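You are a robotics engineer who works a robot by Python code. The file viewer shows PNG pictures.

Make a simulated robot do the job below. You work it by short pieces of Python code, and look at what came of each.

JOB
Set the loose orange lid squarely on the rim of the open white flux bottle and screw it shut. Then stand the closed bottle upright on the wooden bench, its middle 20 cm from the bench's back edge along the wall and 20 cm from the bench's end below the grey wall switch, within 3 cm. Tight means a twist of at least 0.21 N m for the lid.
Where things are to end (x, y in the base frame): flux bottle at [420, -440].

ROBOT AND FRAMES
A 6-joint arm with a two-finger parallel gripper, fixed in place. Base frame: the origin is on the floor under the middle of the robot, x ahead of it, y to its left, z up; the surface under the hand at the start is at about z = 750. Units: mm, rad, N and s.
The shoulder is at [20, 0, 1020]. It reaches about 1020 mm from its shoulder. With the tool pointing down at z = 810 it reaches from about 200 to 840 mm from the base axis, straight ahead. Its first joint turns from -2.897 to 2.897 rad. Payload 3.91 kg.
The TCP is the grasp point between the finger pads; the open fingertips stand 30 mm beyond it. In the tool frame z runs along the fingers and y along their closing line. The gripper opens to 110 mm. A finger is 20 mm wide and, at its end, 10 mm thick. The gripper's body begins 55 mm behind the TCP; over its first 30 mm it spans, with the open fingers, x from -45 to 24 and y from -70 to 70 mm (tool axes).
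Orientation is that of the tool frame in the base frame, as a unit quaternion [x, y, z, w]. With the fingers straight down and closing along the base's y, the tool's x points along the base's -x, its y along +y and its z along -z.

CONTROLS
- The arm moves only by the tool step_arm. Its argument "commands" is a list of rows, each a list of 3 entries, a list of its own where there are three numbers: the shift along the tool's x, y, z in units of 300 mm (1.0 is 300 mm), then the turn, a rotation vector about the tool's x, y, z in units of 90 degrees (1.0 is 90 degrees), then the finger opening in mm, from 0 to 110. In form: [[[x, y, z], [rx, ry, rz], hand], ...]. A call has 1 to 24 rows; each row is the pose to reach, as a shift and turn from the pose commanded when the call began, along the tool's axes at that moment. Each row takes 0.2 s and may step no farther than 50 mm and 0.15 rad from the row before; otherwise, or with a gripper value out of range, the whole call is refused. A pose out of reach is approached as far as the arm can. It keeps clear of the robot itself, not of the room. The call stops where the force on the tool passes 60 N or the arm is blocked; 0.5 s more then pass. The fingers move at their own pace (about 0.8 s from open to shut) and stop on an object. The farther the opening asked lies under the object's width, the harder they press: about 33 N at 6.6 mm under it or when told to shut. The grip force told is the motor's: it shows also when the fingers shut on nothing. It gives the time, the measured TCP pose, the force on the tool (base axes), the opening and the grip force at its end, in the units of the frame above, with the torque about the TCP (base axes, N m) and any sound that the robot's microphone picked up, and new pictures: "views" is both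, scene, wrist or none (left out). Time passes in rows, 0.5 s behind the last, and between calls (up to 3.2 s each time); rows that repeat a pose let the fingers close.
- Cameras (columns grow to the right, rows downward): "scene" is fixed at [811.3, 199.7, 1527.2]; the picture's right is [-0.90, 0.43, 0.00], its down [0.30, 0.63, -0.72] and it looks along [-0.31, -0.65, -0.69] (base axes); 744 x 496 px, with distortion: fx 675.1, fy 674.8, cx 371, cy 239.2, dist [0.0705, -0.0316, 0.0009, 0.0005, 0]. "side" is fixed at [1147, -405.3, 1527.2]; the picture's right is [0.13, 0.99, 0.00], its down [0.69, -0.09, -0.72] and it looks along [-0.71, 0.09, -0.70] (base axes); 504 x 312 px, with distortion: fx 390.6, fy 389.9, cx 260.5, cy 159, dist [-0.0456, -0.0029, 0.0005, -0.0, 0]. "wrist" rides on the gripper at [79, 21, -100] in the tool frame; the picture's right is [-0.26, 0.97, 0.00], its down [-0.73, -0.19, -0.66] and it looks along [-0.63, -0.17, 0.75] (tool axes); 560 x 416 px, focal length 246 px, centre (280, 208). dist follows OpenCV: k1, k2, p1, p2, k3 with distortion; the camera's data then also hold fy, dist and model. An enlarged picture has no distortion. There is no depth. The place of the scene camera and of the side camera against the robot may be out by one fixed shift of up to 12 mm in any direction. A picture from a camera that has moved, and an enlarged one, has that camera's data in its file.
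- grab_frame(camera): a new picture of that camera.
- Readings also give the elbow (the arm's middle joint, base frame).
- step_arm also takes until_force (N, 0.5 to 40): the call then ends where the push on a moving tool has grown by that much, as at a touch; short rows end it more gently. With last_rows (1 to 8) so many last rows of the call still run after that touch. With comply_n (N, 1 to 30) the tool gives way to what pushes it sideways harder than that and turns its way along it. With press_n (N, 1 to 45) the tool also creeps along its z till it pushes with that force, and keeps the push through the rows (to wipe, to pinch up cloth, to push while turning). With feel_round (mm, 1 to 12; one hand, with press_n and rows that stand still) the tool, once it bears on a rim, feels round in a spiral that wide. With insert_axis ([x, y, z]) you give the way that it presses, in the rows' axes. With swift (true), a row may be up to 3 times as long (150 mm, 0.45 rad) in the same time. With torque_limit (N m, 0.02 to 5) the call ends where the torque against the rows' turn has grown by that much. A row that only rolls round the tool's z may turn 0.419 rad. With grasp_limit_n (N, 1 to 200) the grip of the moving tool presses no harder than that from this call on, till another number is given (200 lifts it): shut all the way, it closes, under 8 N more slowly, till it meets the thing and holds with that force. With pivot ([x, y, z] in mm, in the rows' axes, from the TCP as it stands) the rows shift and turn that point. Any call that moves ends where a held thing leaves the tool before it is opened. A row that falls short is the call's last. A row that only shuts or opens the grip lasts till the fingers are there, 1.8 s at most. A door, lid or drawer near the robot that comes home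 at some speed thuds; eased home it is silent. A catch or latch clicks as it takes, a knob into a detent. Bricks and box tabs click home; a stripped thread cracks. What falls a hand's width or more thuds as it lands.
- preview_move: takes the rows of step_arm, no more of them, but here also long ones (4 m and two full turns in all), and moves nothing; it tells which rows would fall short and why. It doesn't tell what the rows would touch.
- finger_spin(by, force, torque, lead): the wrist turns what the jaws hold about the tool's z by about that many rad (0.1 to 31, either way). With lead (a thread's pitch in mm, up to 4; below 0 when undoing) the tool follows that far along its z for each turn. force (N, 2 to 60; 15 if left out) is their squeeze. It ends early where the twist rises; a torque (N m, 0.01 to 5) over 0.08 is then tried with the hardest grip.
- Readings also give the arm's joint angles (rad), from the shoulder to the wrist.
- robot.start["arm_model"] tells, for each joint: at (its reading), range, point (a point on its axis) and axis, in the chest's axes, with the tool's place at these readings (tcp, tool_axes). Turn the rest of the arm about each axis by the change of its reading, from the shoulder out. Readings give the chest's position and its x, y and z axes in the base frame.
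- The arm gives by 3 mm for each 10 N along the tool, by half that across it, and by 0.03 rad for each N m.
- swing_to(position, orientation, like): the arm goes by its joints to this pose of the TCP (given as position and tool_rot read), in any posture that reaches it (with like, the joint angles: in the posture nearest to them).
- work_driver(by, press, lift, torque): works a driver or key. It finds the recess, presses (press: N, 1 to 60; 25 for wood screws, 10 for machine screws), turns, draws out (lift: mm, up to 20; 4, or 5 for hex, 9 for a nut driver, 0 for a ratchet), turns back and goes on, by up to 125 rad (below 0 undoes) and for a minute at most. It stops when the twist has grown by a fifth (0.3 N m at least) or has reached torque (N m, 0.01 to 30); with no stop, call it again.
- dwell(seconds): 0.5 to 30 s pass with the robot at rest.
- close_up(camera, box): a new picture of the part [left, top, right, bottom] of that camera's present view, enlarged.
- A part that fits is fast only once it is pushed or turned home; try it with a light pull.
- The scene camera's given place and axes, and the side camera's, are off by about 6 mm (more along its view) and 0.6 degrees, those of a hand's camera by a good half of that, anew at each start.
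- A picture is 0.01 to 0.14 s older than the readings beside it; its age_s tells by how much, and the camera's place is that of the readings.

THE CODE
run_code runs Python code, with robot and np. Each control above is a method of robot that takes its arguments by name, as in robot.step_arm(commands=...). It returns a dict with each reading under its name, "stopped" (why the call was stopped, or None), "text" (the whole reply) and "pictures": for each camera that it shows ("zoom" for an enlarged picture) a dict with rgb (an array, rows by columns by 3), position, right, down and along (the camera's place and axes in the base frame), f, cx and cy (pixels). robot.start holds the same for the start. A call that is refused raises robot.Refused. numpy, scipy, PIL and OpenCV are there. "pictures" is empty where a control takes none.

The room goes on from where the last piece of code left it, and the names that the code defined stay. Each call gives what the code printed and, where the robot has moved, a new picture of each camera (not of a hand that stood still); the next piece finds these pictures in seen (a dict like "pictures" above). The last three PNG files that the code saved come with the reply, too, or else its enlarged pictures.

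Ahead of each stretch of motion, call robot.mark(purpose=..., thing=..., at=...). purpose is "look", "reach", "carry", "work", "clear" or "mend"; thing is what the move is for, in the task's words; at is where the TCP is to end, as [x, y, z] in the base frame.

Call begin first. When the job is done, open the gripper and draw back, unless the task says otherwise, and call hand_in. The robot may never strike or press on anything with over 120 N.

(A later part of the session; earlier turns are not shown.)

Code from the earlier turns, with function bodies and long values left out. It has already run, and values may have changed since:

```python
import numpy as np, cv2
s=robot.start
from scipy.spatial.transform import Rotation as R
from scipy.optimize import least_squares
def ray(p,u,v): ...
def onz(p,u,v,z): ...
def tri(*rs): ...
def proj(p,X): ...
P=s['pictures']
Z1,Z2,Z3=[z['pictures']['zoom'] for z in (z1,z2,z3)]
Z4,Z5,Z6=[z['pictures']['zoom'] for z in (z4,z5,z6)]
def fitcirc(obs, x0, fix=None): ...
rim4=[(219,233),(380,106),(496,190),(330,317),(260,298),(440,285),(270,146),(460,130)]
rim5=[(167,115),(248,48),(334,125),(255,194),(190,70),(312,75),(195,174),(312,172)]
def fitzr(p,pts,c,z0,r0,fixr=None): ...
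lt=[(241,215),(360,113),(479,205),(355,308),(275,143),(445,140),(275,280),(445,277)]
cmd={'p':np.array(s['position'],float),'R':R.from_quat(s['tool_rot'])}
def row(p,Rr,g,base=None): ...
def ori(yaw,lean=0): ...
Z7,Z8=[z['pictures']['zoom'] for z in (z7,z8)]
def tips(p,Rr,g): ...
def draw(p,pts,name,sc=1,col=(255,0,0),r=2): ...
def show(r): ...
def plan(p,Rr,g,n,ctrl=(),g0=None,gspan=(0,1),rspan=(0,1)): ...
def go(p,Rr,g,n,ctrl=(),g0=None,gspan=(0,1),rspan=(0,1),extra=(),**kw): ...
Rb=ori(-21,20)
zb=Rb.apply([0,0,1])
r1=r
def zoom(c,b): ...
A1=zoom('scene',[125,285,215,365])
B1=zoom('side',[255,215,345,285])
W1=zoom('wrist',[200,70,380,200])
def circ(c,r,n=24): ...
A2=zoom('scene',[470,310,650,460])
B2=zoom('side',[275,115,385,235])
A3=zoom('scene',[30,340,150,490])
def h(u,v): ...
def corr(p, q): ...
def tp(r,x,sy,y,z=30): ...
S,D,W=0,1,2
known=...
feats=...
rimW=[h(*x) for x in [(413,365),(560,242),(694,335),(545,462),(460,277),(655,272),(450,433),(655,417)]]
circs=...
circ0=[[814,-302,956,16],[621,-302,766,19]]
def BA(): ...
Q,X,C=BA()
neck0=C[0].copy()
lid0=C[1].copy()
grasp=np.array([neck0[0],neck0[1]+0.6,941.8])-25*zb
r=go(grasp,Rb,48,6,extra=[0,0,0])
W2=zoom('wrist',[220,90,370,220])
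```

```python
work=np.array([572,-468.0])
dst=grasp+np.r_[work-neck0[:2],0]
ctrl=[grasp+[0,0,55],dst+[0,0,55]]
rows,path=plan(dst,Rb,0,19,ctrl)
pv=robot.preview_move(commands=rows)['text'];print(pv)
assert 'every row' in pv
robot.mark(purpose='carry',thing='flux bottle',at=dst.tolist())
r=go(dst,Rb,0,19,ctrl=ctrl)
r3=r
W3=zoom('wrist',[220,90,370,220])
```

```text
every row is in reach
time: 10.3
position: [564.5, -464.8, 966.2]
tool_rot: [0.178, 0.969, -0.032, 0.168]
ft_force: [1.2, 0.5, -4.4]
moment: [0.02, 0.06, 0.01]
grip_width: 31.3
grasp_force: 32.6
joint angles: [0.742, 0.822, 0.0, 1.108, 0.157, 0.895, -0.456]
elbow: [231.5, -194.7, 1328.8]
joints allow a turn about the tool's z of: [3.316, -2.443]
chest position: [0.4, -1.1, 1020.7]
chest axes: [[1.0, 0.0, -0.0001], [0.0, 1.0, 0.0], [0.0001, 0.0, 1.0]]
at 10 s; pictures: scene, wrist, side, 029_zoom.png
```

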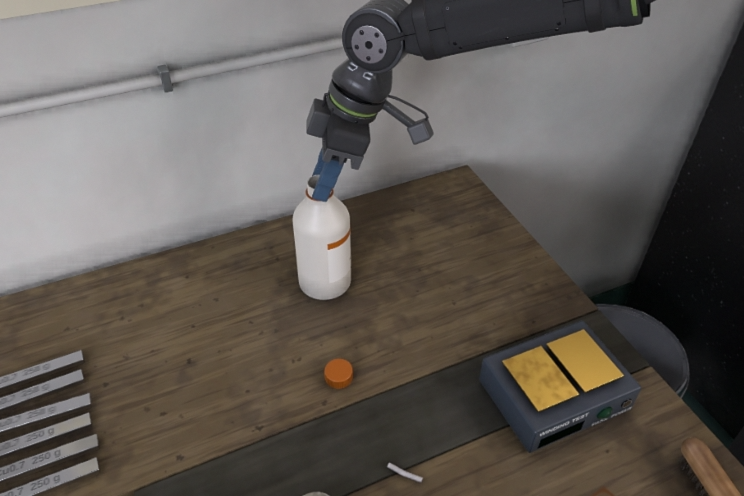

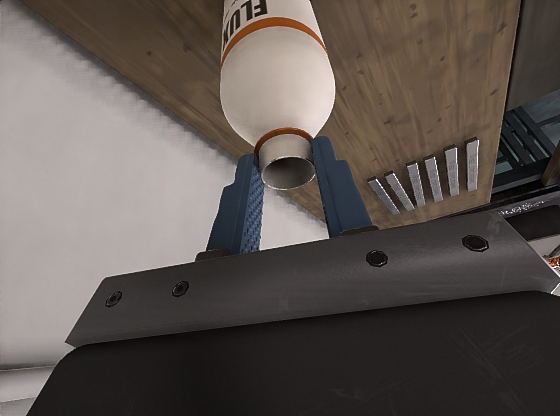

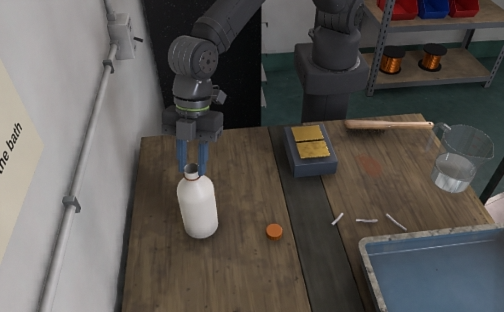

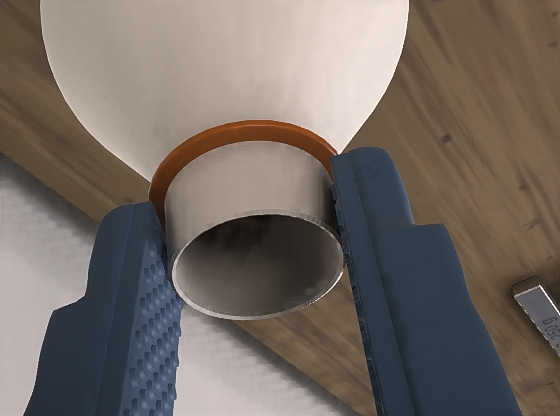

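```python
Sc=corr(P['scene'],Q[S]);Sd=corr(P['side'],Q[D])
print('conduit clamp',tri(ray(Sc,166,76),ray(Sd,71,203)),tri(ray(Sc,441,20),ray(Sd,109,64)))
def handpts(g):
    pts=[]
    for sy in(-1,1):
        for x in(-10,0,10):
            for z in(30,15,0,-25,-55):
                for y in(0,10 if z>10 else 16): pts.append([x,sy*(g/2+y),z])
    for x in(-45,-10,24):
        for y in(-70,-35,0,35,70):
            for z in(-55,-85,-120): pts.append([x,y,z])
    for x in(65,115):
        for y in(0,48):
            for z in(-85,-135): pts.append([x,y,z])
    return np.array(pts,float)
prof=np.array([(r_,z_) for z_ in np.arange(750,948,2.) for r_ in [np.interp(z_,[750,885,905,925,930,932,932.1,947],[43,43,38,22,19,19,16,16])]])
def clear(rows,c,extra=None):
    out=[]
    for d,rv,g in rows:
        p=cmd['p']+cmd['R'].apply(np.array(d)*300);Rr=cmd['R']*R.from_rotvec(np.array(rv)*np.pi/2)
        H=handpts(g if g>1 else 38)
        if extra is not None:H=np.r_[H,extra]
        Y=p+Rr.apply(H);rr=np.hypot(Y[:,0]-c[0],Y[:,1]-c[1])
        dd=np.hypot(np.maximum(rr[:,None]-prof[None,:,0],0),Y[:,2:3]-prof[None,:,1]);out.append(dd.min())
    return np.array(out)
dn=dst-[0,0,1.3]
robot.mark(purpose='carry',thing='flux bottle',at=dn.tolist())
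r=go(dn,Rb,0,1,extra=[60,60])
r4=r
W4=zoom('wrist',[220,90,370,220])
Rl=ori(35,0);prel=np.array([lid0[0],lid0[1],818])
ctrl=[dn-85*zb,[lid0[0],lid0[1],1040]]
rows,path=plan(prel,Rl,60,15,ctrl,rspan=(.05,.95));cl_=clear(rows,work);print(cl_)
pv=robot.preview_move(commands=rows)['text'];print(pv)
assert 'every row' in pv and cl_.min()>8 and r['grip_width']>55
robot.mark(purpose='reach',thing='orange lid',at=prel.tolist())
r5=go(prel,Rl,60,15,ctrl=ctrl,rspan=(.05,.95))
W5=zoom('wrist',[210,65,370,195]);A5=zoom('scene',[290,165,360,225]);B5=zoom('side',[170,150,220,195])
```

```text
conduit clamp (array([ 718.36, -649.88, 1040.42]), [np.float64(1.2386152947711513), np.float64(1.2386152947710567)]) (array([ 297.73, -648.66, 1042.98]), [np.float64(0.8719508211623425), np.float64(0.8719508211624407)])
time: 11.4
position: [564.4, -465.1, 965.0]
tool_rot: [0.178, 0.969, -0.032, 0.169]
ft_force: [0.7, -0.6, 0.8]
mean force: [0.33, -0.32, 0.03]
moment: [0.0, 0.0, 0.02]
grip_width: 60.4
grasp_force: 0.0
joint angles: [0.742, 0.824, 0.0, 1.108, 0.157, 0.894, -0.456]
elbow: [231.5, -194.7, 1328.8]
joints allow a turn about the tool's z of: [3.316, -2.443]
chest position: [0.4, -1.1, 1020.7]
chest axes: [[1.0, 0.0, 0.0], [0.0, 1.0, 0.0], [0.0, 0.0, 1.0]]
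[12.32 12.26 18.06 29.32 35.64 43.09 61.25 67.45 76.41 77.   72.41 73.63
 75.35 72.88 72.  ]
every row is in reach
time: 14.7
position: [620.0, -298.6, 817.4]
tool_rot: [-0.301, 0.954, 0.0, -0.001]
ft_force: [-0.6, -0.2, -0.9]
moment: [0.01, 0.0, 0.01]
grip_width: 60.4
grasp_force: 0.1
joint angles: [0.463, 1.037, 0.0, 1.093, 0.0, 1.014, -1.072]
elbow: [329.9, -154.3, 1260.6]
joints allow a turn about the tool's z of: [4.014, -1.92]
chest position: [0.4, -1.1, 1020.7]
chest axes: [[1.0, 0.0, 0.0], [0.0, 1.0, 0.0], [0.0, 0.0, 1.0]]
at 15 s; pictures: scene, wrist, side, 035_zoom.png, 036_zoom.png, 037_zoom.png
```

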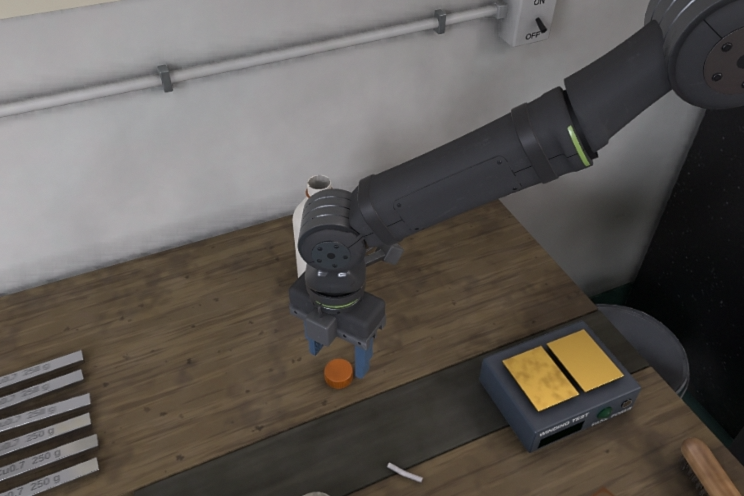

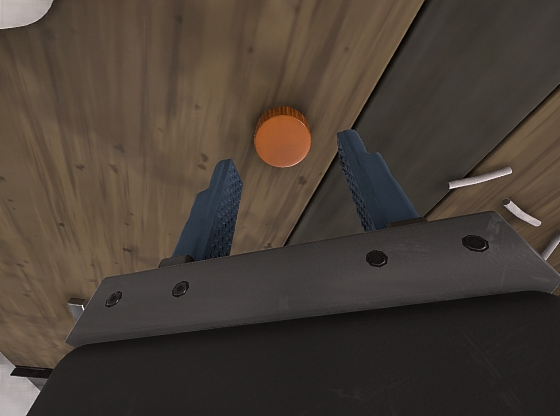

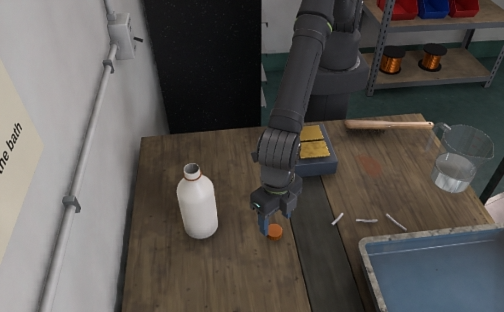

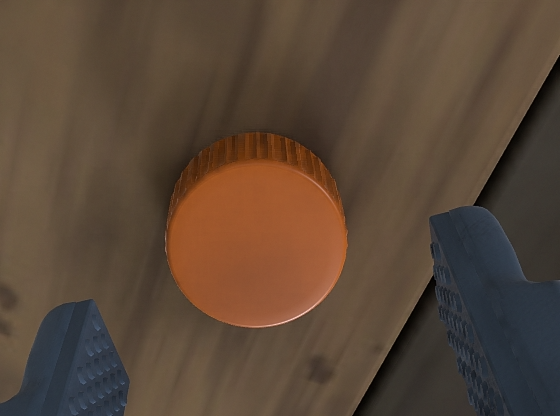

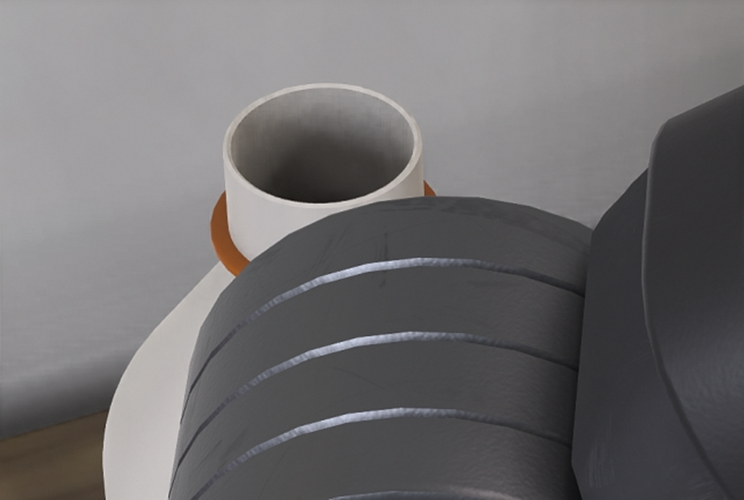

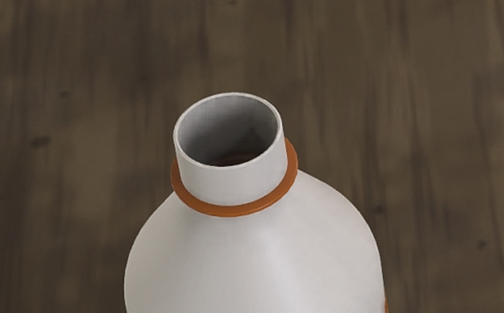

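```python
lidW=[(166,242),(258,159),(346,240),(255,327),(192,184),(322,185),(190,302),(322,300)]
rimW2=[(171,275),(270,209),(345,255),(250,320),(205,228),(325,225),(190,305),(320,298)]
rimA5=[(223,145),(328,83),(424,147),(320,209),(253,101),(395,102),(252,190),(395,191)]
rimB5=[(173,135),(232,92),(282,123),(222,170),(191,106),(268,102),(187,161),(265,155)]
print('lid',fitcirc([(corr(W5,Q[W]),lidW)],lid0,fix=lid0[2]))
print('neck at grasp',fitcirc([(corr(W2,Q[W]),rimW2)],neck0,fix=neck0[2]))
for c,p,pts in[(W,W3,rimW2),(S,A5,rimA5),(D,B5,rimB5)]:print('neck now',fitcirc([(corr(p,Q[c]),pts)],np.r_[work,947,16],fix=neck0[2]))
circs[1].append((W,W5,lidW));circs[0].append((W,W2,rimW2))
circs.append([(W,W3,rimW2),(S,A5,rimA5),(D,B5,rimB5)]);circ0.append([572,-468,947,16])
P5=dict(seen)
feats[7].append((W,P5['wrist'],(449.5,184.5)));feats[8].append((W,P5['wrist'],(511,170)))
known+=[(W,W5,(93,299),tp(r5,10,-1,0),.5),(W,W5,(130,380),tp(r5,-10,-1,0),.7),(W,W5,(429,216),tp(r5,10,1,0),.5)]
Q,X,C=BA()
for p,n in ((W4,'a.png'),):draw(corr(p,Q[W]),np.r_[circ(C[2],C[2][3]),tips(r4['position'],R.from_quat(r4['tool_rot']),r4['grip_width'])],n,2)
A6=zoom('scene',[295,325,390,400]);B6=zoom('side',[250,195,305,245])
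pts=np.r_[circ(C[1],C[1][3]),tips(r5['position'],R.from_quat(r5['tool_rot']),r5['grip_width'])]
draw(corr(A6,Q[S]),pts,'b.png');draw(corr(B6,Q[D]),pts,'c.png',2)
```

```text
lid (array([ 620.49, -298.75,  764.44,   18.66]), np.float64(0.07223515956489023))
neck at grasp (array([ 815.72, -299.04,  946.85,   15.76]), np.float64(0.16099759039429287))
neck now (array([ 574.39, -467.59,  946.85,   15.75]), np.float64(0.16693972390171044))
neck now (array([ 573.17, -468.38,  946.85,   16.1 ]), np.float64(0.270752661397749))
neck now (array([ 574.25, -468.74,  946.85,   16.02]), np.float64(0.12260389157602224))
[[ 3.14  2.29  6.05 -0.05 -0.14 -0.89]
 [-0.39  5.29  6.77 -0.09  0.36  0.05]
 [-4.59  2.82  6.28 -0.36  0.25  0.13]]
[[ 434.13 -199.73  805.33]
 [ 434.7  -119.62  807.77]
 [ 373.67 -199.99  805.22]
 [ 926.34 -478.94  758.54]
 [ 926.62 -463.07  757.79]
 [ 930.43 -446.63  758.29]
 [ 930.71 -431.07  757.31]
 [ 614.08 -156.21  752.48]
 [ 586.25 -122.83  753.49]
 [ 610.07  -95.98  753.24]
 [ 619.91  -45.29  754.27]
 [ 220.28 -640.22  744.48]]
[[ 813.01 -299.15  947.69   15.84]
 [ 620.52 -299.27  764.78   18.79]
 [ 574.1  -468.43  946.44   15.97]]
rms 0.6099955804556657
[2.98 3.29 1.13 1.6  0.89 0.77 1.08 0.83 0.36 0.91 0.46 0.87 0.24 0.49
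 0.91 0.64 1.28 0.93 1.87 0.88 3.22]
at 15 s; pictures: a.png, b.png, c.png
```

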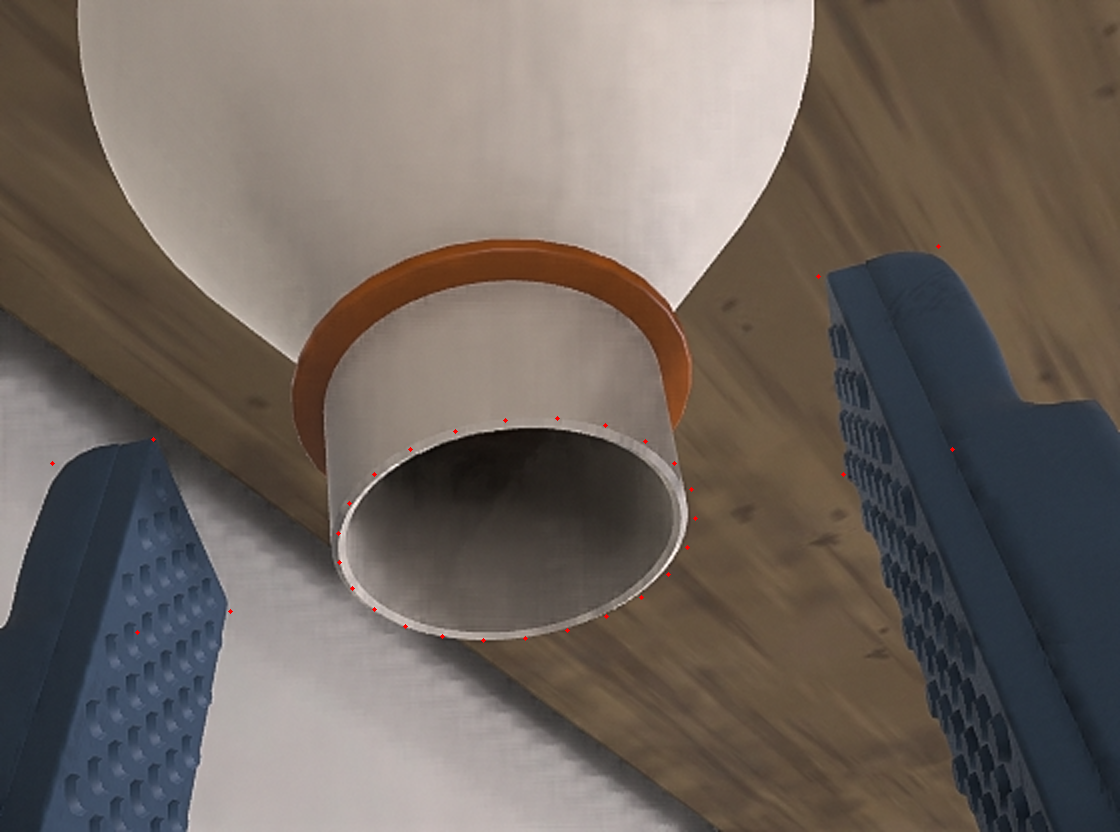

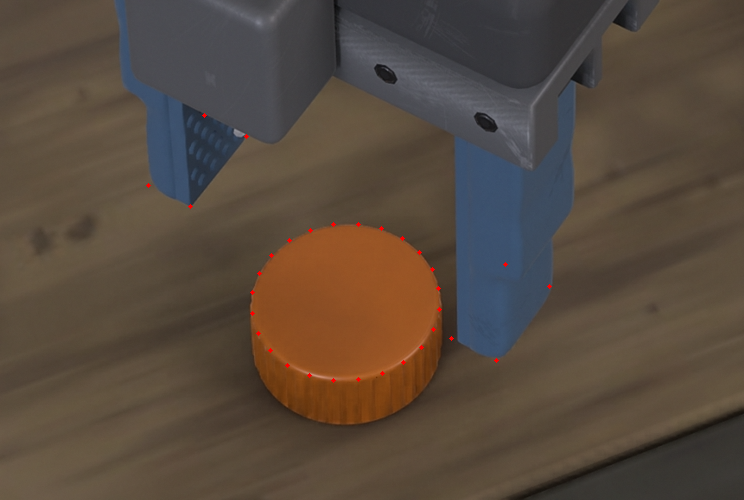

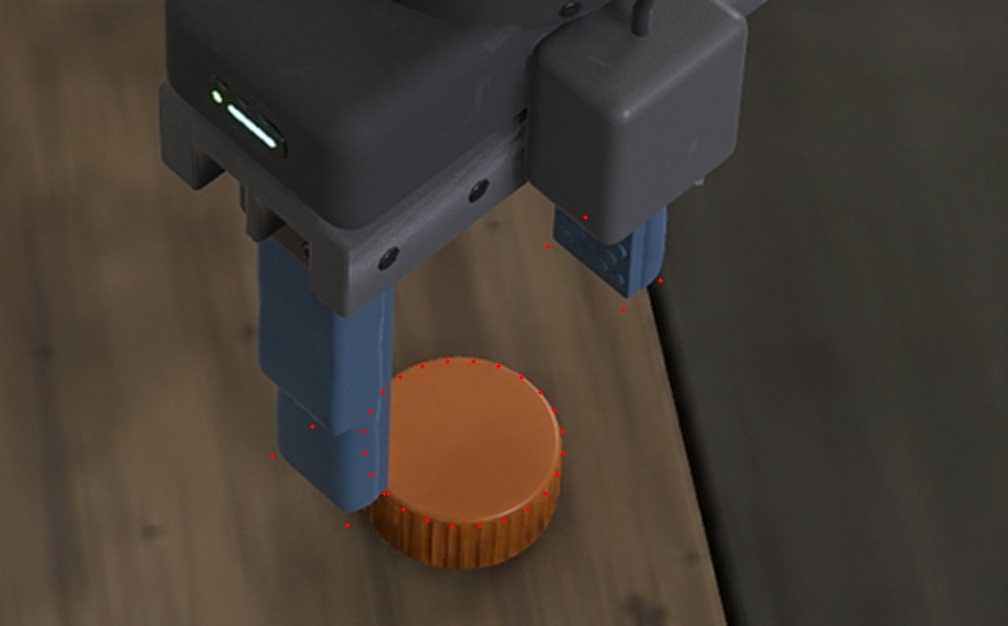

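```python
gl=np.array([620.1,-299.6,783.0])
robot.mark(purpose='reach',thing='orange lid',at=gl.tolist())
r6=go(gl,Rl,50,5,extra=[0,0])
W6=zoom('wrist',[220,110,370,230]);A7=zoom('scene',[300,335,385,405]);B7=zoom('side',[250,205,300,250])
```

```text
time: 16.9
position: [619.2, -300.3, 783.0]
tool_rot: [-0.299, 0.954, 0.001, -0.001]
ft_force: [0.9, -0.1, 0.9]
mean force: [-0.31, -0.19, -0.27]
moment: [-0.02, 0.03, 0.02]
grip_width: 36.9
grasp_force: 33.4
joint angles: [0.463, 1.091, 0.0, 1.086, 0.0, 0.967, -1.073]
elbow: [340.7, -158.4, 1239.9]
joints allow a turn about the tool's z of: [4.014, -1.92]
chest position: [0.4, -1.1, 1020.7]
chest axes: [[1.0, 0.0, 0.0], [0.0, 1.0, 0.0], [0.0, 0.0, 1.0]]
at 17 s; pictures: scene, wrist, side, 042_zoom.png, 043_zoom.png, 044_zoom.png
```

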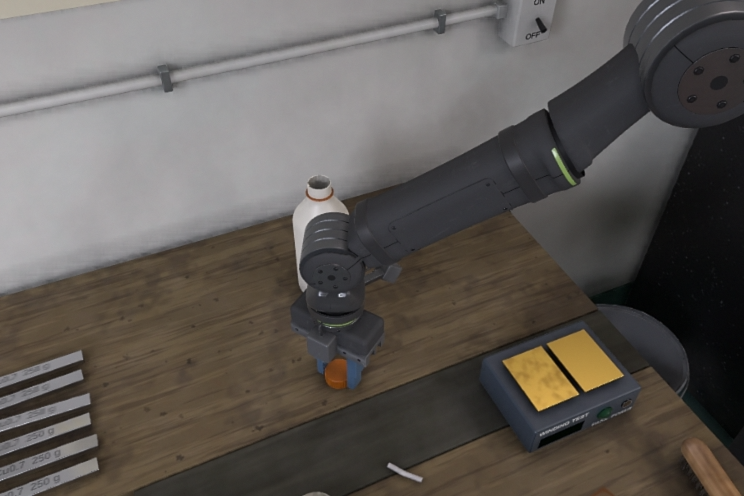

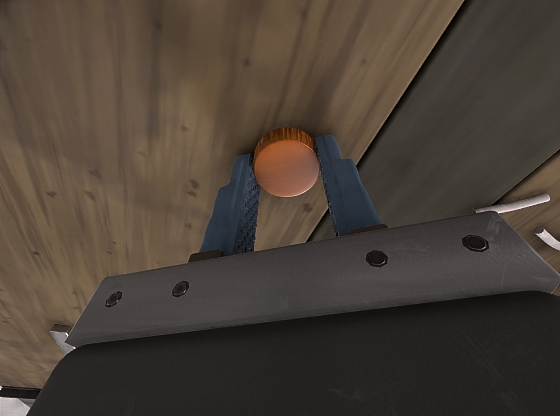

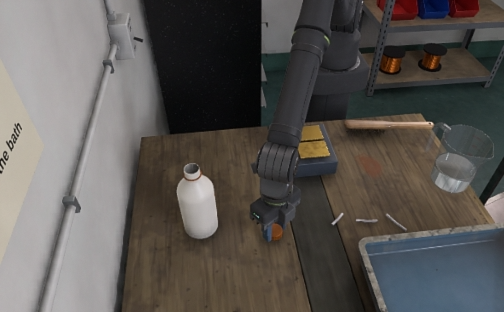

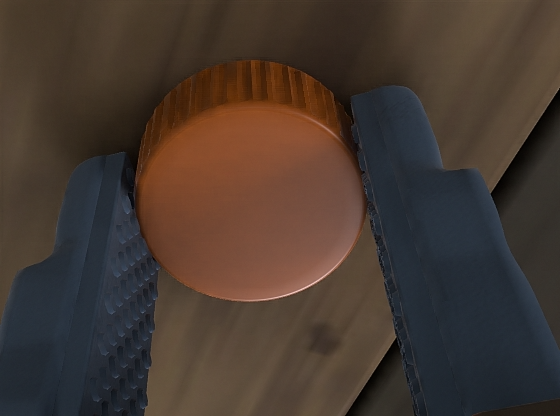

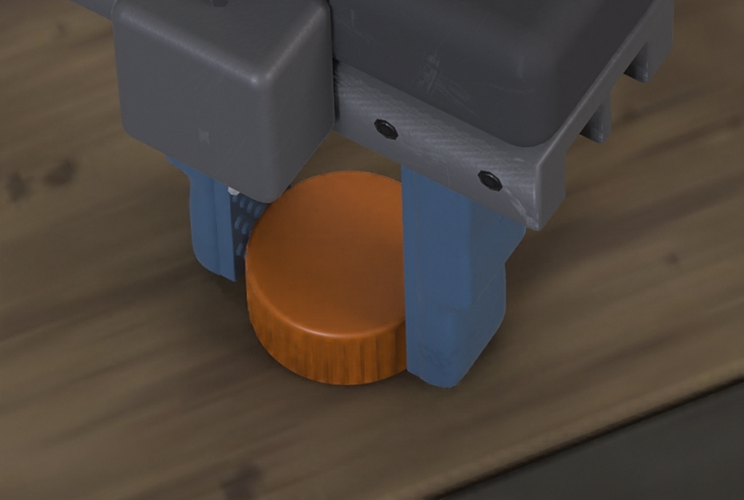

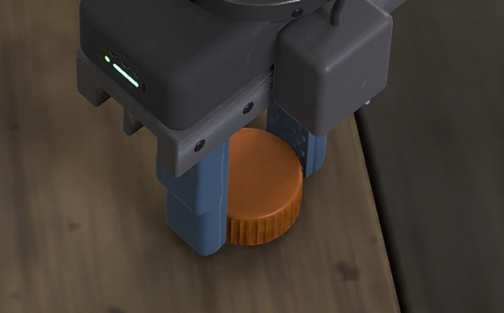

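```python
lidW6=[(135,200),(252,100),(367,195),(252,302),(168,129),(332,128),(165,268),(336,268)]
c6,_=fitcirc([(corr(W6,Q[W]),lidW6)],C[1],fix=764.8);print(c6,_)
print('lid in tool',R.from_quat(r6['tool_rot']).inv().apply(c6[:3]-r6['position']))
print('bottom',fitzr(corr(W6,Q[W]),[(250,60),(190,80),(310,77)],c6,750,19,c6[3]))
print(fitcirc([(corr(A7,Q[S]),[(246,255),(345,171),(338,338),(275,313),(280,193),(400,320),(398,182)])],C[1],fix=764.8))
neck=C[2].copy()
Rs=ori(115,0);above=np.array([neck[0],neck[1]-0.5,947+33.3+11])
ctrl=[gl+[0,0,190],[595,-400,1075],above+[0,0,60]]
lidpts=circ([0,0,33.5],19,12)
rows,path=plan(above,Rs,0,19,ctrl,rspan=(.05,.97));cl_=clear(rows,neck,lidpts);print(cl_)
pv=robot.preview_move(commands=rows)['text'];print(pv)
assert 'every row' in pv and cl_.min()>8
robot.mark(purpose='carry',thing='orange lid',at=above.tolist())
r7=go(above,Rs,0,19,ctrl=ctrl,rspan=(.05,.97))
W7=zoom('wrist',[220,90,360,210]);A8=zoom('scene',[285,145,355,210]);B8=zoom('side',[168,143,216,188])
```

```text
[ 619.16 -298.3   764.8    18.68] 0.19822177781614675
lid in tool [-1.13  1.62 18.2 ]
bottom (array([751.05,  19.  ]), np.float64(0.2188349722633333))
(array([ 620.42, -298.71,  764.8 ,   18.49]), np.float64(0.17524806888697422))
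[70.6  70.51 68.73 63.51 58.76 61.02 56.77 67.25 81.94 76.3  72.18 62.11
 57.43 55.55 47.36 33.86 22.1  14.59 12.06]
every row is in reach
time: 21.0
position: [574.7, -467.7, 990.3]
tool_rot: [0.843, -0.538, 0.002, -0.001]
ft_force: [-0.1, -0.2, 0.2]
moment: [-0.02, 0.0, -0.02]
grip_width: 36.9
grasp_force: 33.2
joint angles: [0.702, 0.981, 0.0, 0.724, 0.002, 1.435, -2.71]
elbow: [272.7, -214.2, 1275.7]
joints allow a turn about the tool's z of: [5.585, -0.175]
chest position: [0.4, -1.1, 1020.7]
chest axes: [[1.0, 0.0, 0.0], [0.0, 1.0, 0.0], [0.0, 0.0, 1.0]]
at 21 s; pictures: scene, wrist, side, 048_zoom.png, 049_zoom.png, 050_zoom.png
```

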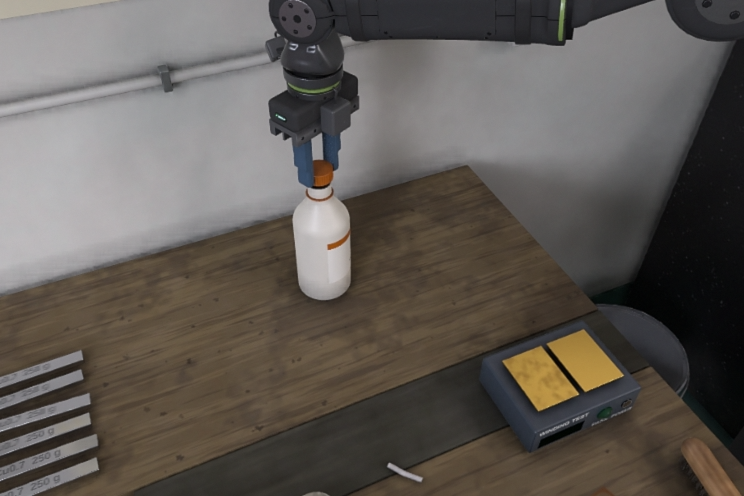

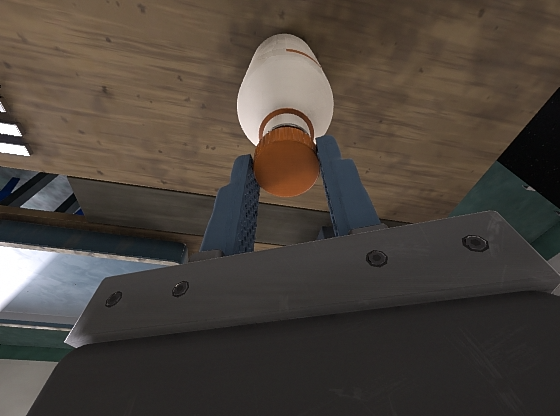

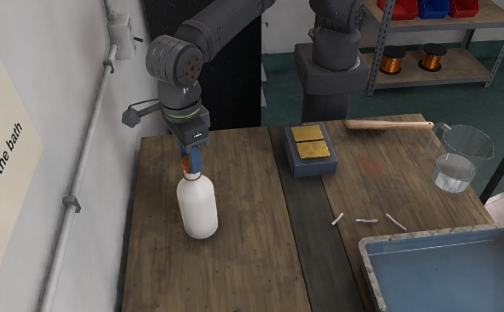

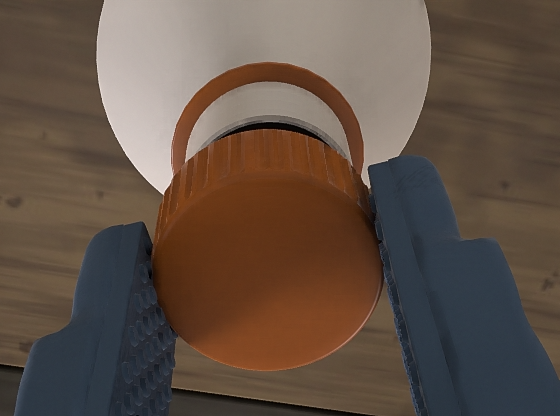

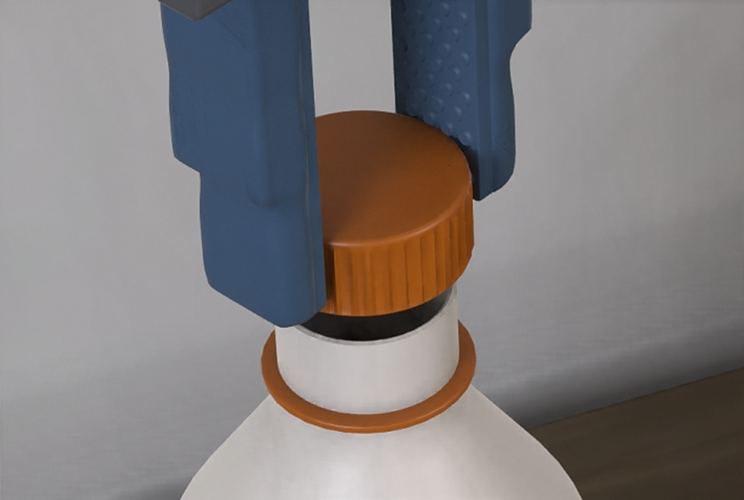

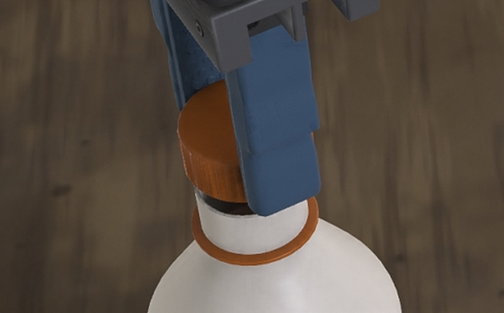

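```python
def fitxy(p,sets):
    def res(q):
        return [np.hypot(*(onz(p,u,v,z)[:2]-q))-r_ for pts,z,r_ in sets for u,v in pts]
    o=least_squares(res,neck[:2]);return o.x,np.sqrt(np.mean(o.fun**2))
w7,a8,b8=corr(W7,Q[W]),corr(A8,Q[S]),corr(B8,Q[D])
zr=946.8
nW=fitxy(w7,[([(270,114),(225,127),(320,129)],zr,16),([(268,81),(215,101),(325,103),(186,155),(351,158)],zr-15.1,16)])
nS=fitxy(corr(A5,Q[S]),[(rimA5,zr,16)]);nD=fitxy(corr(B5,Q[D]),[(rimB5,zr,16)])
print(nW,nS,nD)
for zl in(955,956,957,958,959):
    lW=fitxy(w7,[([(152,270),(270,371),(384,265),(185,338),(352,337)],zl+15,18.8),([(270,128),(200,152),(338,152)],zl,18.8)])
    lS=fitxy(a8,[([(360,110),(320,116),(440,131),(472,180)],zl+15,18.8),([(370,316),(430,302),(465,272)],zl,18.8)])
    lD=fitxy(b8,[([(177,128),(192,97),(222,80)],zl+15,18.8),([(235,202),(205,193),(188,175)],zl,18.8)])
    print(zl,'lid-neck',lW[0]-nW[0],lS[0]-nS[0],lD[0]-nD[0],np.array([lW[1],lS[1],lD[1]]))
```

```text
(array([ 575.16, -469.65]), np.float64(0.09855721158061746)) (array([ 574.06, -468.05]), np.float64(0.3048364459945179)) (array([ 574.54, -468.48]), np.float64(0.12230662172047779))
955 lid-neck [0.41 1.72] [-0.61 -0.92] [-1.21  1.39] [0.25 0.23 0.14]
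956 lid-neck [0.54 1.15] [-0.15  0.27] [-0.19  1.55] [0.38 0.21 0.15]
957 lid-neck [0.68 0.58] [0.32 1.46] [0.84 1.71] [0.53 0.19 0.17]
958 lid-neck [0.82 0.  ] [0.78 2.66] [1.87 1.87] [0.7  0.18 0.18]
959 lid-neck [ 0.96 -0.57] [1.25 3.85] [2.9  2.03] [0.86 0.18 0.2 ]
at 21 s; pictures: none, as the robot has not moved
```

```python
tgt=above+[-0.3,-1.1,-24]
zs=[1.5,4.5,7.5,10,12,14,16,18,20,22,24]
rows=[row(above+np.r_[np.array([-0.3,-1.1])*min(1,z/4.5),-z],Rs,0) for z in zs]
robot.mark(purpose='carry',thing='orange lid',at=(above+[-0.3,-1.1,-19]).tolist())
r8=robot.step_arm(commands=rows,until_force=4);show(r8);print(r8['stopped'])
W8=zoom('wrist',[220,90,360,210]);A9=zoom('scene',[285,150,355,215]);B9=zoom('side',[168,146,216,191])
```

```text
time: 23.8
position: [573.8, -468.0, 971.9]
tool_rot: [0.843, -0.538, 0.002, 0.0]
ft_force: [-0.3, 0.1, 0.5]
moment: [-0.05, 0.04, -0.03]
grip_width: 36.9
grasp_force: 32.8
joint angles: [0.702, 0.993, 0.0, 0.747, 0.0, 1.398, -2.709]
elbow: [277.8, -216.3, 1274.5]
joints allow a turn about the tool's z of: [5.585, -0.175]
chest position: [0.4, -1.1, 1020.7]
chest axes: [[1.0, 0.0, 0.0], [0.0, 1.0, 0.0], [0.0, 0.0, 1.0]]
stopped in row 11: the force on the tool changed by as much as was asked; the commanded pose now lies on the row's line, as far along as the tool got
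stopped in row 11: the force on the tool changed by as much as was asked; the commanded pose now lies on the row's line, as far along as the tool got
at 24 s; pictures: scene, wrist, side, 053_zoom.png, 054_zoom.png, 055_zoom.png
```

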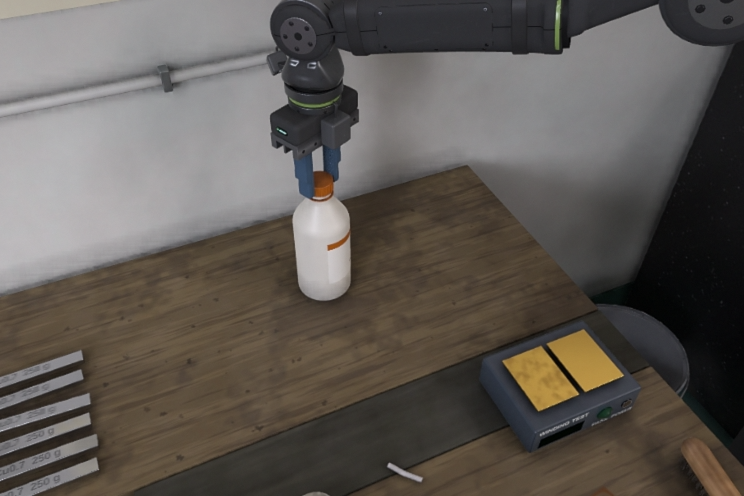

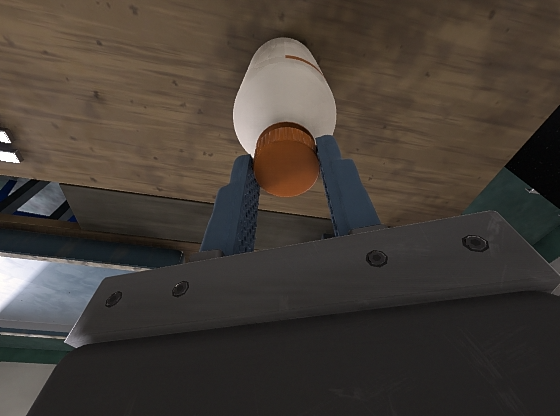

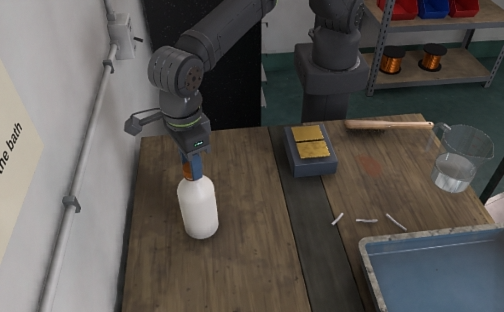

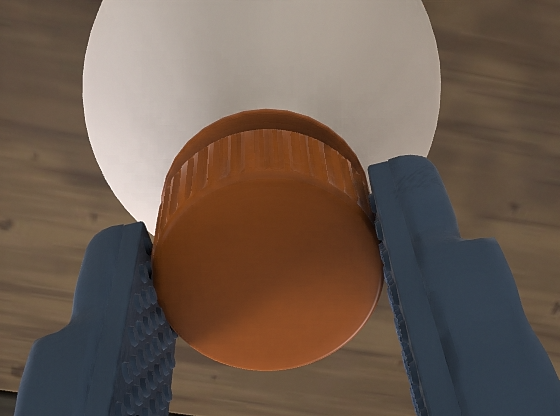

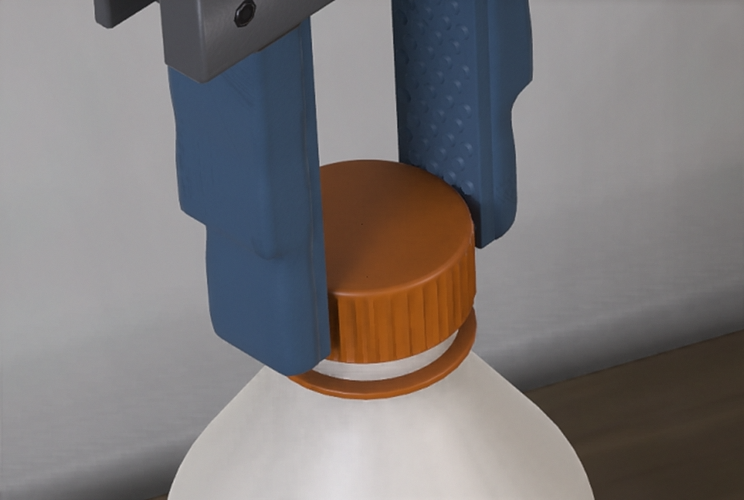

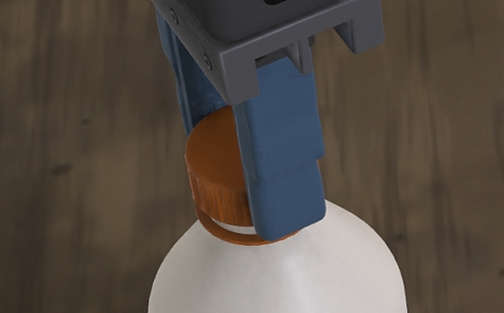

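```python
st=[.1,.22,.32]+[.36]*8+[.28,.2]+[.14]*11
ang=np.cumsum(st);print(len(st),ang[-1])
rows=[[[0,0,0],[0,0,a/(np.pi/2)],0] for a in ang]
print(robot.preview_move(commands=rows)['text'])
L0=zoom('scene',[270,165,380,305])
robot.mark(purpose='work',thing='orange lid',at=[573.8,-468.8,969])
r9=robot.step_arm(commands=rows,press_n=12,torque_limit=0.2,pivot=[-0.9,0,0]);show(r9)
L1=zoom('scene',[270,165,380,305]);A10=zoom('scene',[285,150,355,215])
```

```text
24 5.539999999999996
every row is in reach
time: 30.2
position: [574.4, -468.2, 968.8]
tool_rot: [0.981, -0.194, 0.002, 0.0]
ft_force: [-0.9, -0.1, 12.2]
moment: [0.02, 0.07, 0.1]
grip_width: 36.9
grasp_force: 33.5
joint angles: [0.7, 0.997, 0.0, 0.75, 0.0, 1.393, 2.829]
elbow: [276.3, -216.8, 1271.5]
joints allow a turn about the tool's z of: [0.175, -5.76]
chest position: [0.2, -0.9, 1020.7]
chest axes: [[1.0, 0.0, 0.0002], [0.0, 1.0, -0.0002], [-0.0002, 0.0002, 1.0]]
at 30 s; pictures: scene, wrist, side, 058_zoom.png, 060_zoom.png, 061_zoom.png
```

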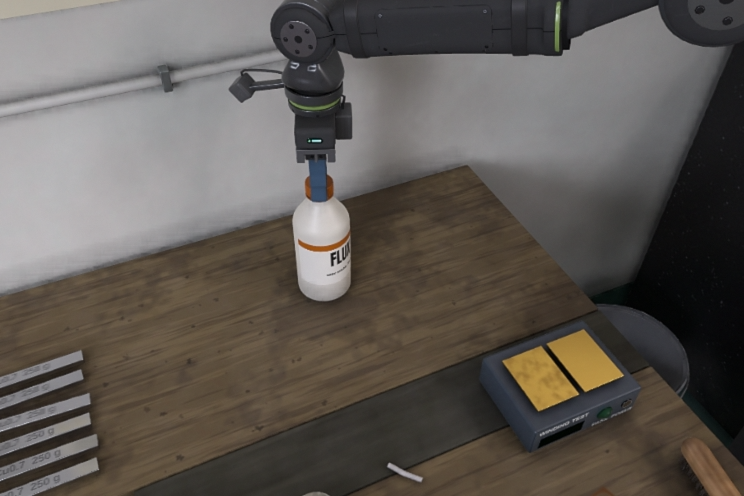

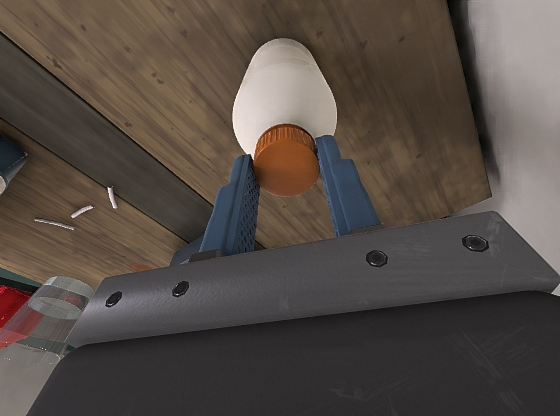

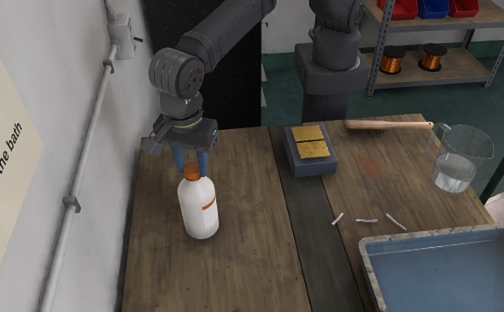

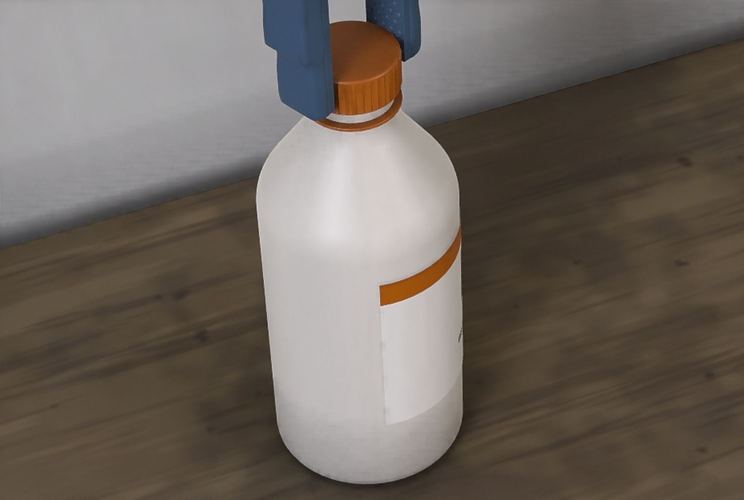

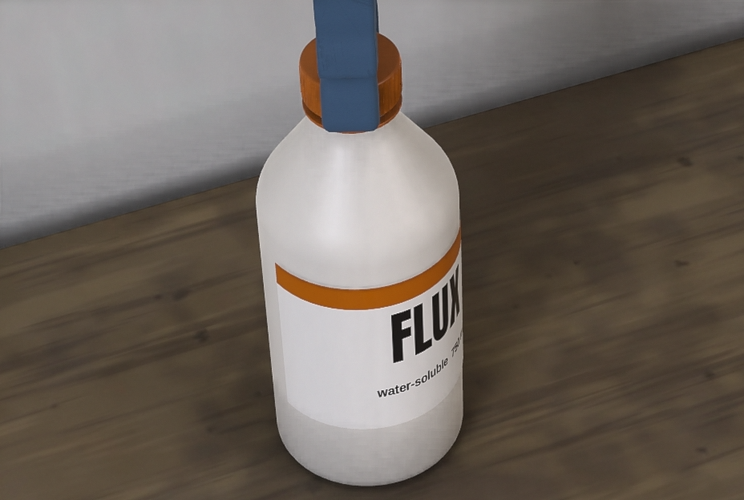

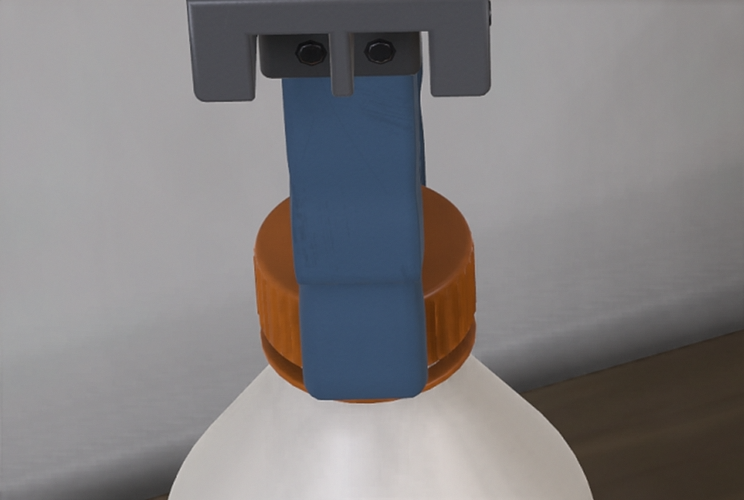

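```python
g=robot.grab_frame(camera='wrist');print(g.keys());print(g['text'])
def label_angle(p,u,v,c,rb=40.5):
    o,d=ray(p,u,v);a=d[:2]@d[:2];e=o[:2]-c[:2];b=2*e@d[:2];cc=e@e-rb*rb
    t=(-b-np.sqrt(b*b-4*a*cc))/(2*a);Y=o+t*d
    return np.degrees(np.arctan2(Y[1]-c[1],Y[0]-c[0])),Y[2]
l0,l1=corr(L0,Q[S]),corr(L1,Q[S])
for u in(257,460):
    o,d=ray(l0,u,210);e=nS[0]-o[:2];print('radius',(d[0]*e[1]-d[1]*e[0])/np.hypot(*d[:2]))
print(label_angle(l0,380,286,nS[0]),label_angle(l1,275,263,nS[0]))
W9=zoom('wrist',[220,90,360,210]);B10=zoom('side',[168,150,216,195])
```

```text
dict_keys(['stopped', 'text', 'taken', 'pictures'])
taken
radius -40.16771073040213
radius 39.88239505482632
(np.float64(79.63972801228822), np.float64(867.8494002308918)) (np.float64(13.661215792293953), np.float64(866.0214254378748))
at 30 s; pictures: 064_zoom.png, 065_zoom.png
```

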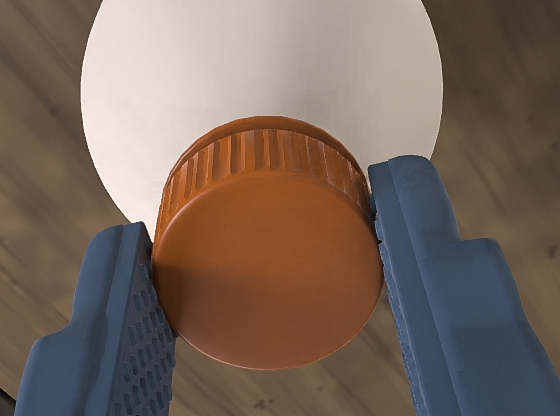

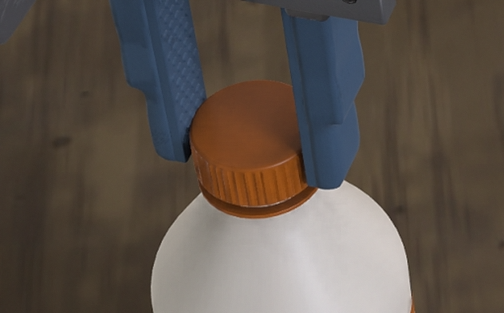

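```python
up=-3.6/300
rows=[[[0,0,up],[0,0,0],0],[[0,0,up],[0,0,0],48]]
for a in np.cumsum([.2,.39,.39,.39,.2]): rows.append([[0,0,up],[0,0,-a/(np.pi/2)],48])
rows.append([rows[-1][0],rows[-1][1],0])
robot.mark(purpose='work',thing='orange lid',at=[574,-468.5,969])
r10=robot.step_arm(commands=rows,pivot=[-0.9,0,0]);show(r10)
L2=zoom('scene',[270,165,380,305]);A11=zoom('scene',[285,150,355,215]);W10=zoom('wrist',[200,25,380,205])
```

```text
time: 33.6
position: [573.2, -467.1, 967.3]
tool_rot: [0.83, 0.557, -0.002, 0.002]
ft_force: [1.1, -0.2, 0.0]
moment: [0.0, -0.03, 0.02]
grip_width: 36.2
grasp_force: 32.9
joint angles: [0.7, 0.995, 0.0, 0.759, -0.003, 1.388, 1.262]
elbow: [277.1, -217.0, 1271.9]
joints allow a turn about the tool's z of: [1.745, -4.189]
chest position: [0.4, -1.1, 1020.7]
chest axes: [[1.0, 0.0, 0.0], [0.0, 1.0, 0.0], [0.0, 0.0, 1.0]]
at 34 s; pictures: scene, wrist, side, 067_zoom.png, 068_zoom.png, 069_zoom.png
```

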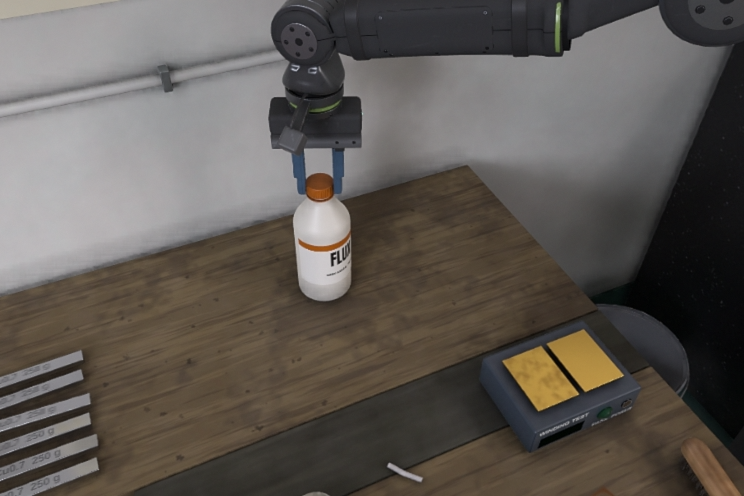

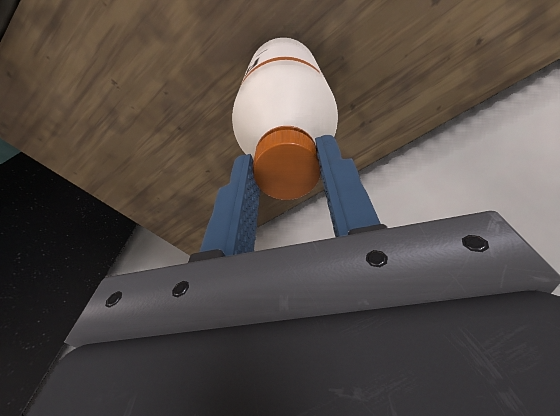

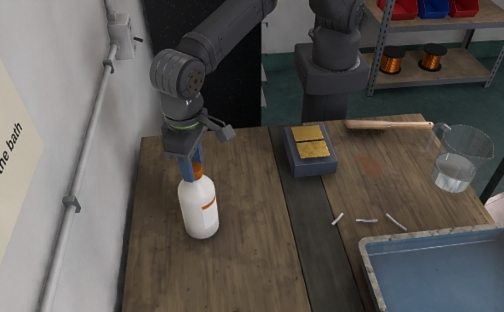

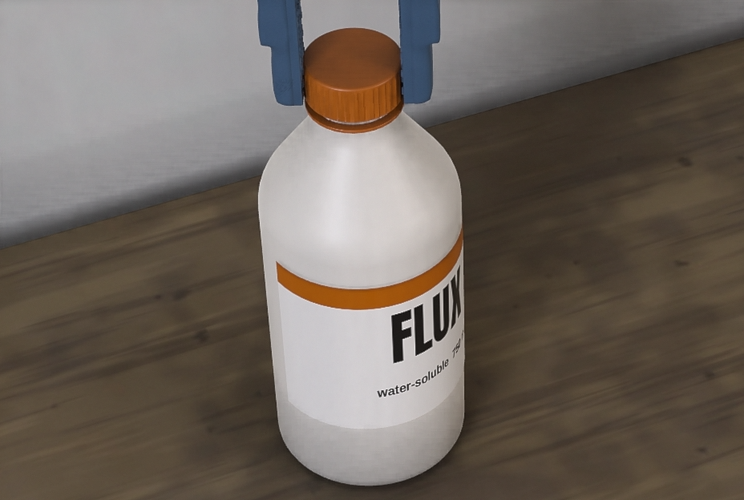

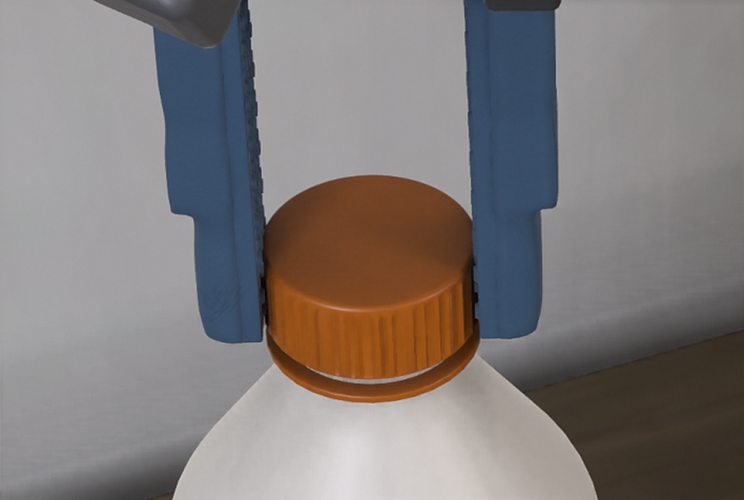

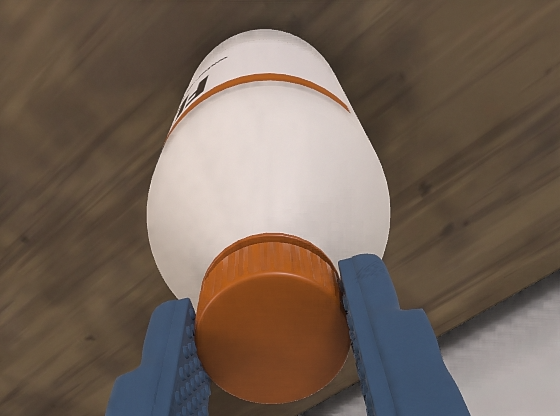

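```python
sh=[0,1.0/300,0]
rows=[[sh,[0,0,0],0]]*3
for a in np.cumsum([.03,.05]+[.06]*12): rows.append([sh,[0,0,a/(np.pi/2)],0])
robot.mark(purpose='work',thing='orange lid',at=[574,-468,966.5])
r11=robot.step_arm(commands=rows,press_n=35,torque_limit=0.28,pivot=[-1.2,0,0]);show(r11)
L3=zoom('scene',[270,165,380,305]);A12=zoom('scene',[285,150,355,215]);W11=zoom('wrist',[200,25,380,205])
```

```text
time: 35.8
position: [575.0, -466.3, 966.4]
tool_rot: [0.86, 0.51, -0.004, 0.001]
ft_force: [-0.7, 1.2, 3.3]
moment: [0.01, 0.04, 0.01]
grip_width: 36.2
grasp_force: 32.7
joint angles: [0.698, 1.0, 0.0, 0.749, -0.005, 1.393, 1.375]
elbow: [279.6, -216.0, 1273.3]
joints allow a turn about the tool's z of: [1.571, -4.363]
chest position: [0.3, -1.0, 1020.7]
chest axes: [[1.0, 0.0, 0.0001], [0.0, 1.0, -0.0001], [-0.0001, 0.0001, 1.0]]
stopped in row 7: the torque grew by the amount asked; the commanded pose is now the measured one
at 36 s; pictures: scene, wrist, side, 072_zoom.png, 073_zoom.png, 074_zoom.png
```

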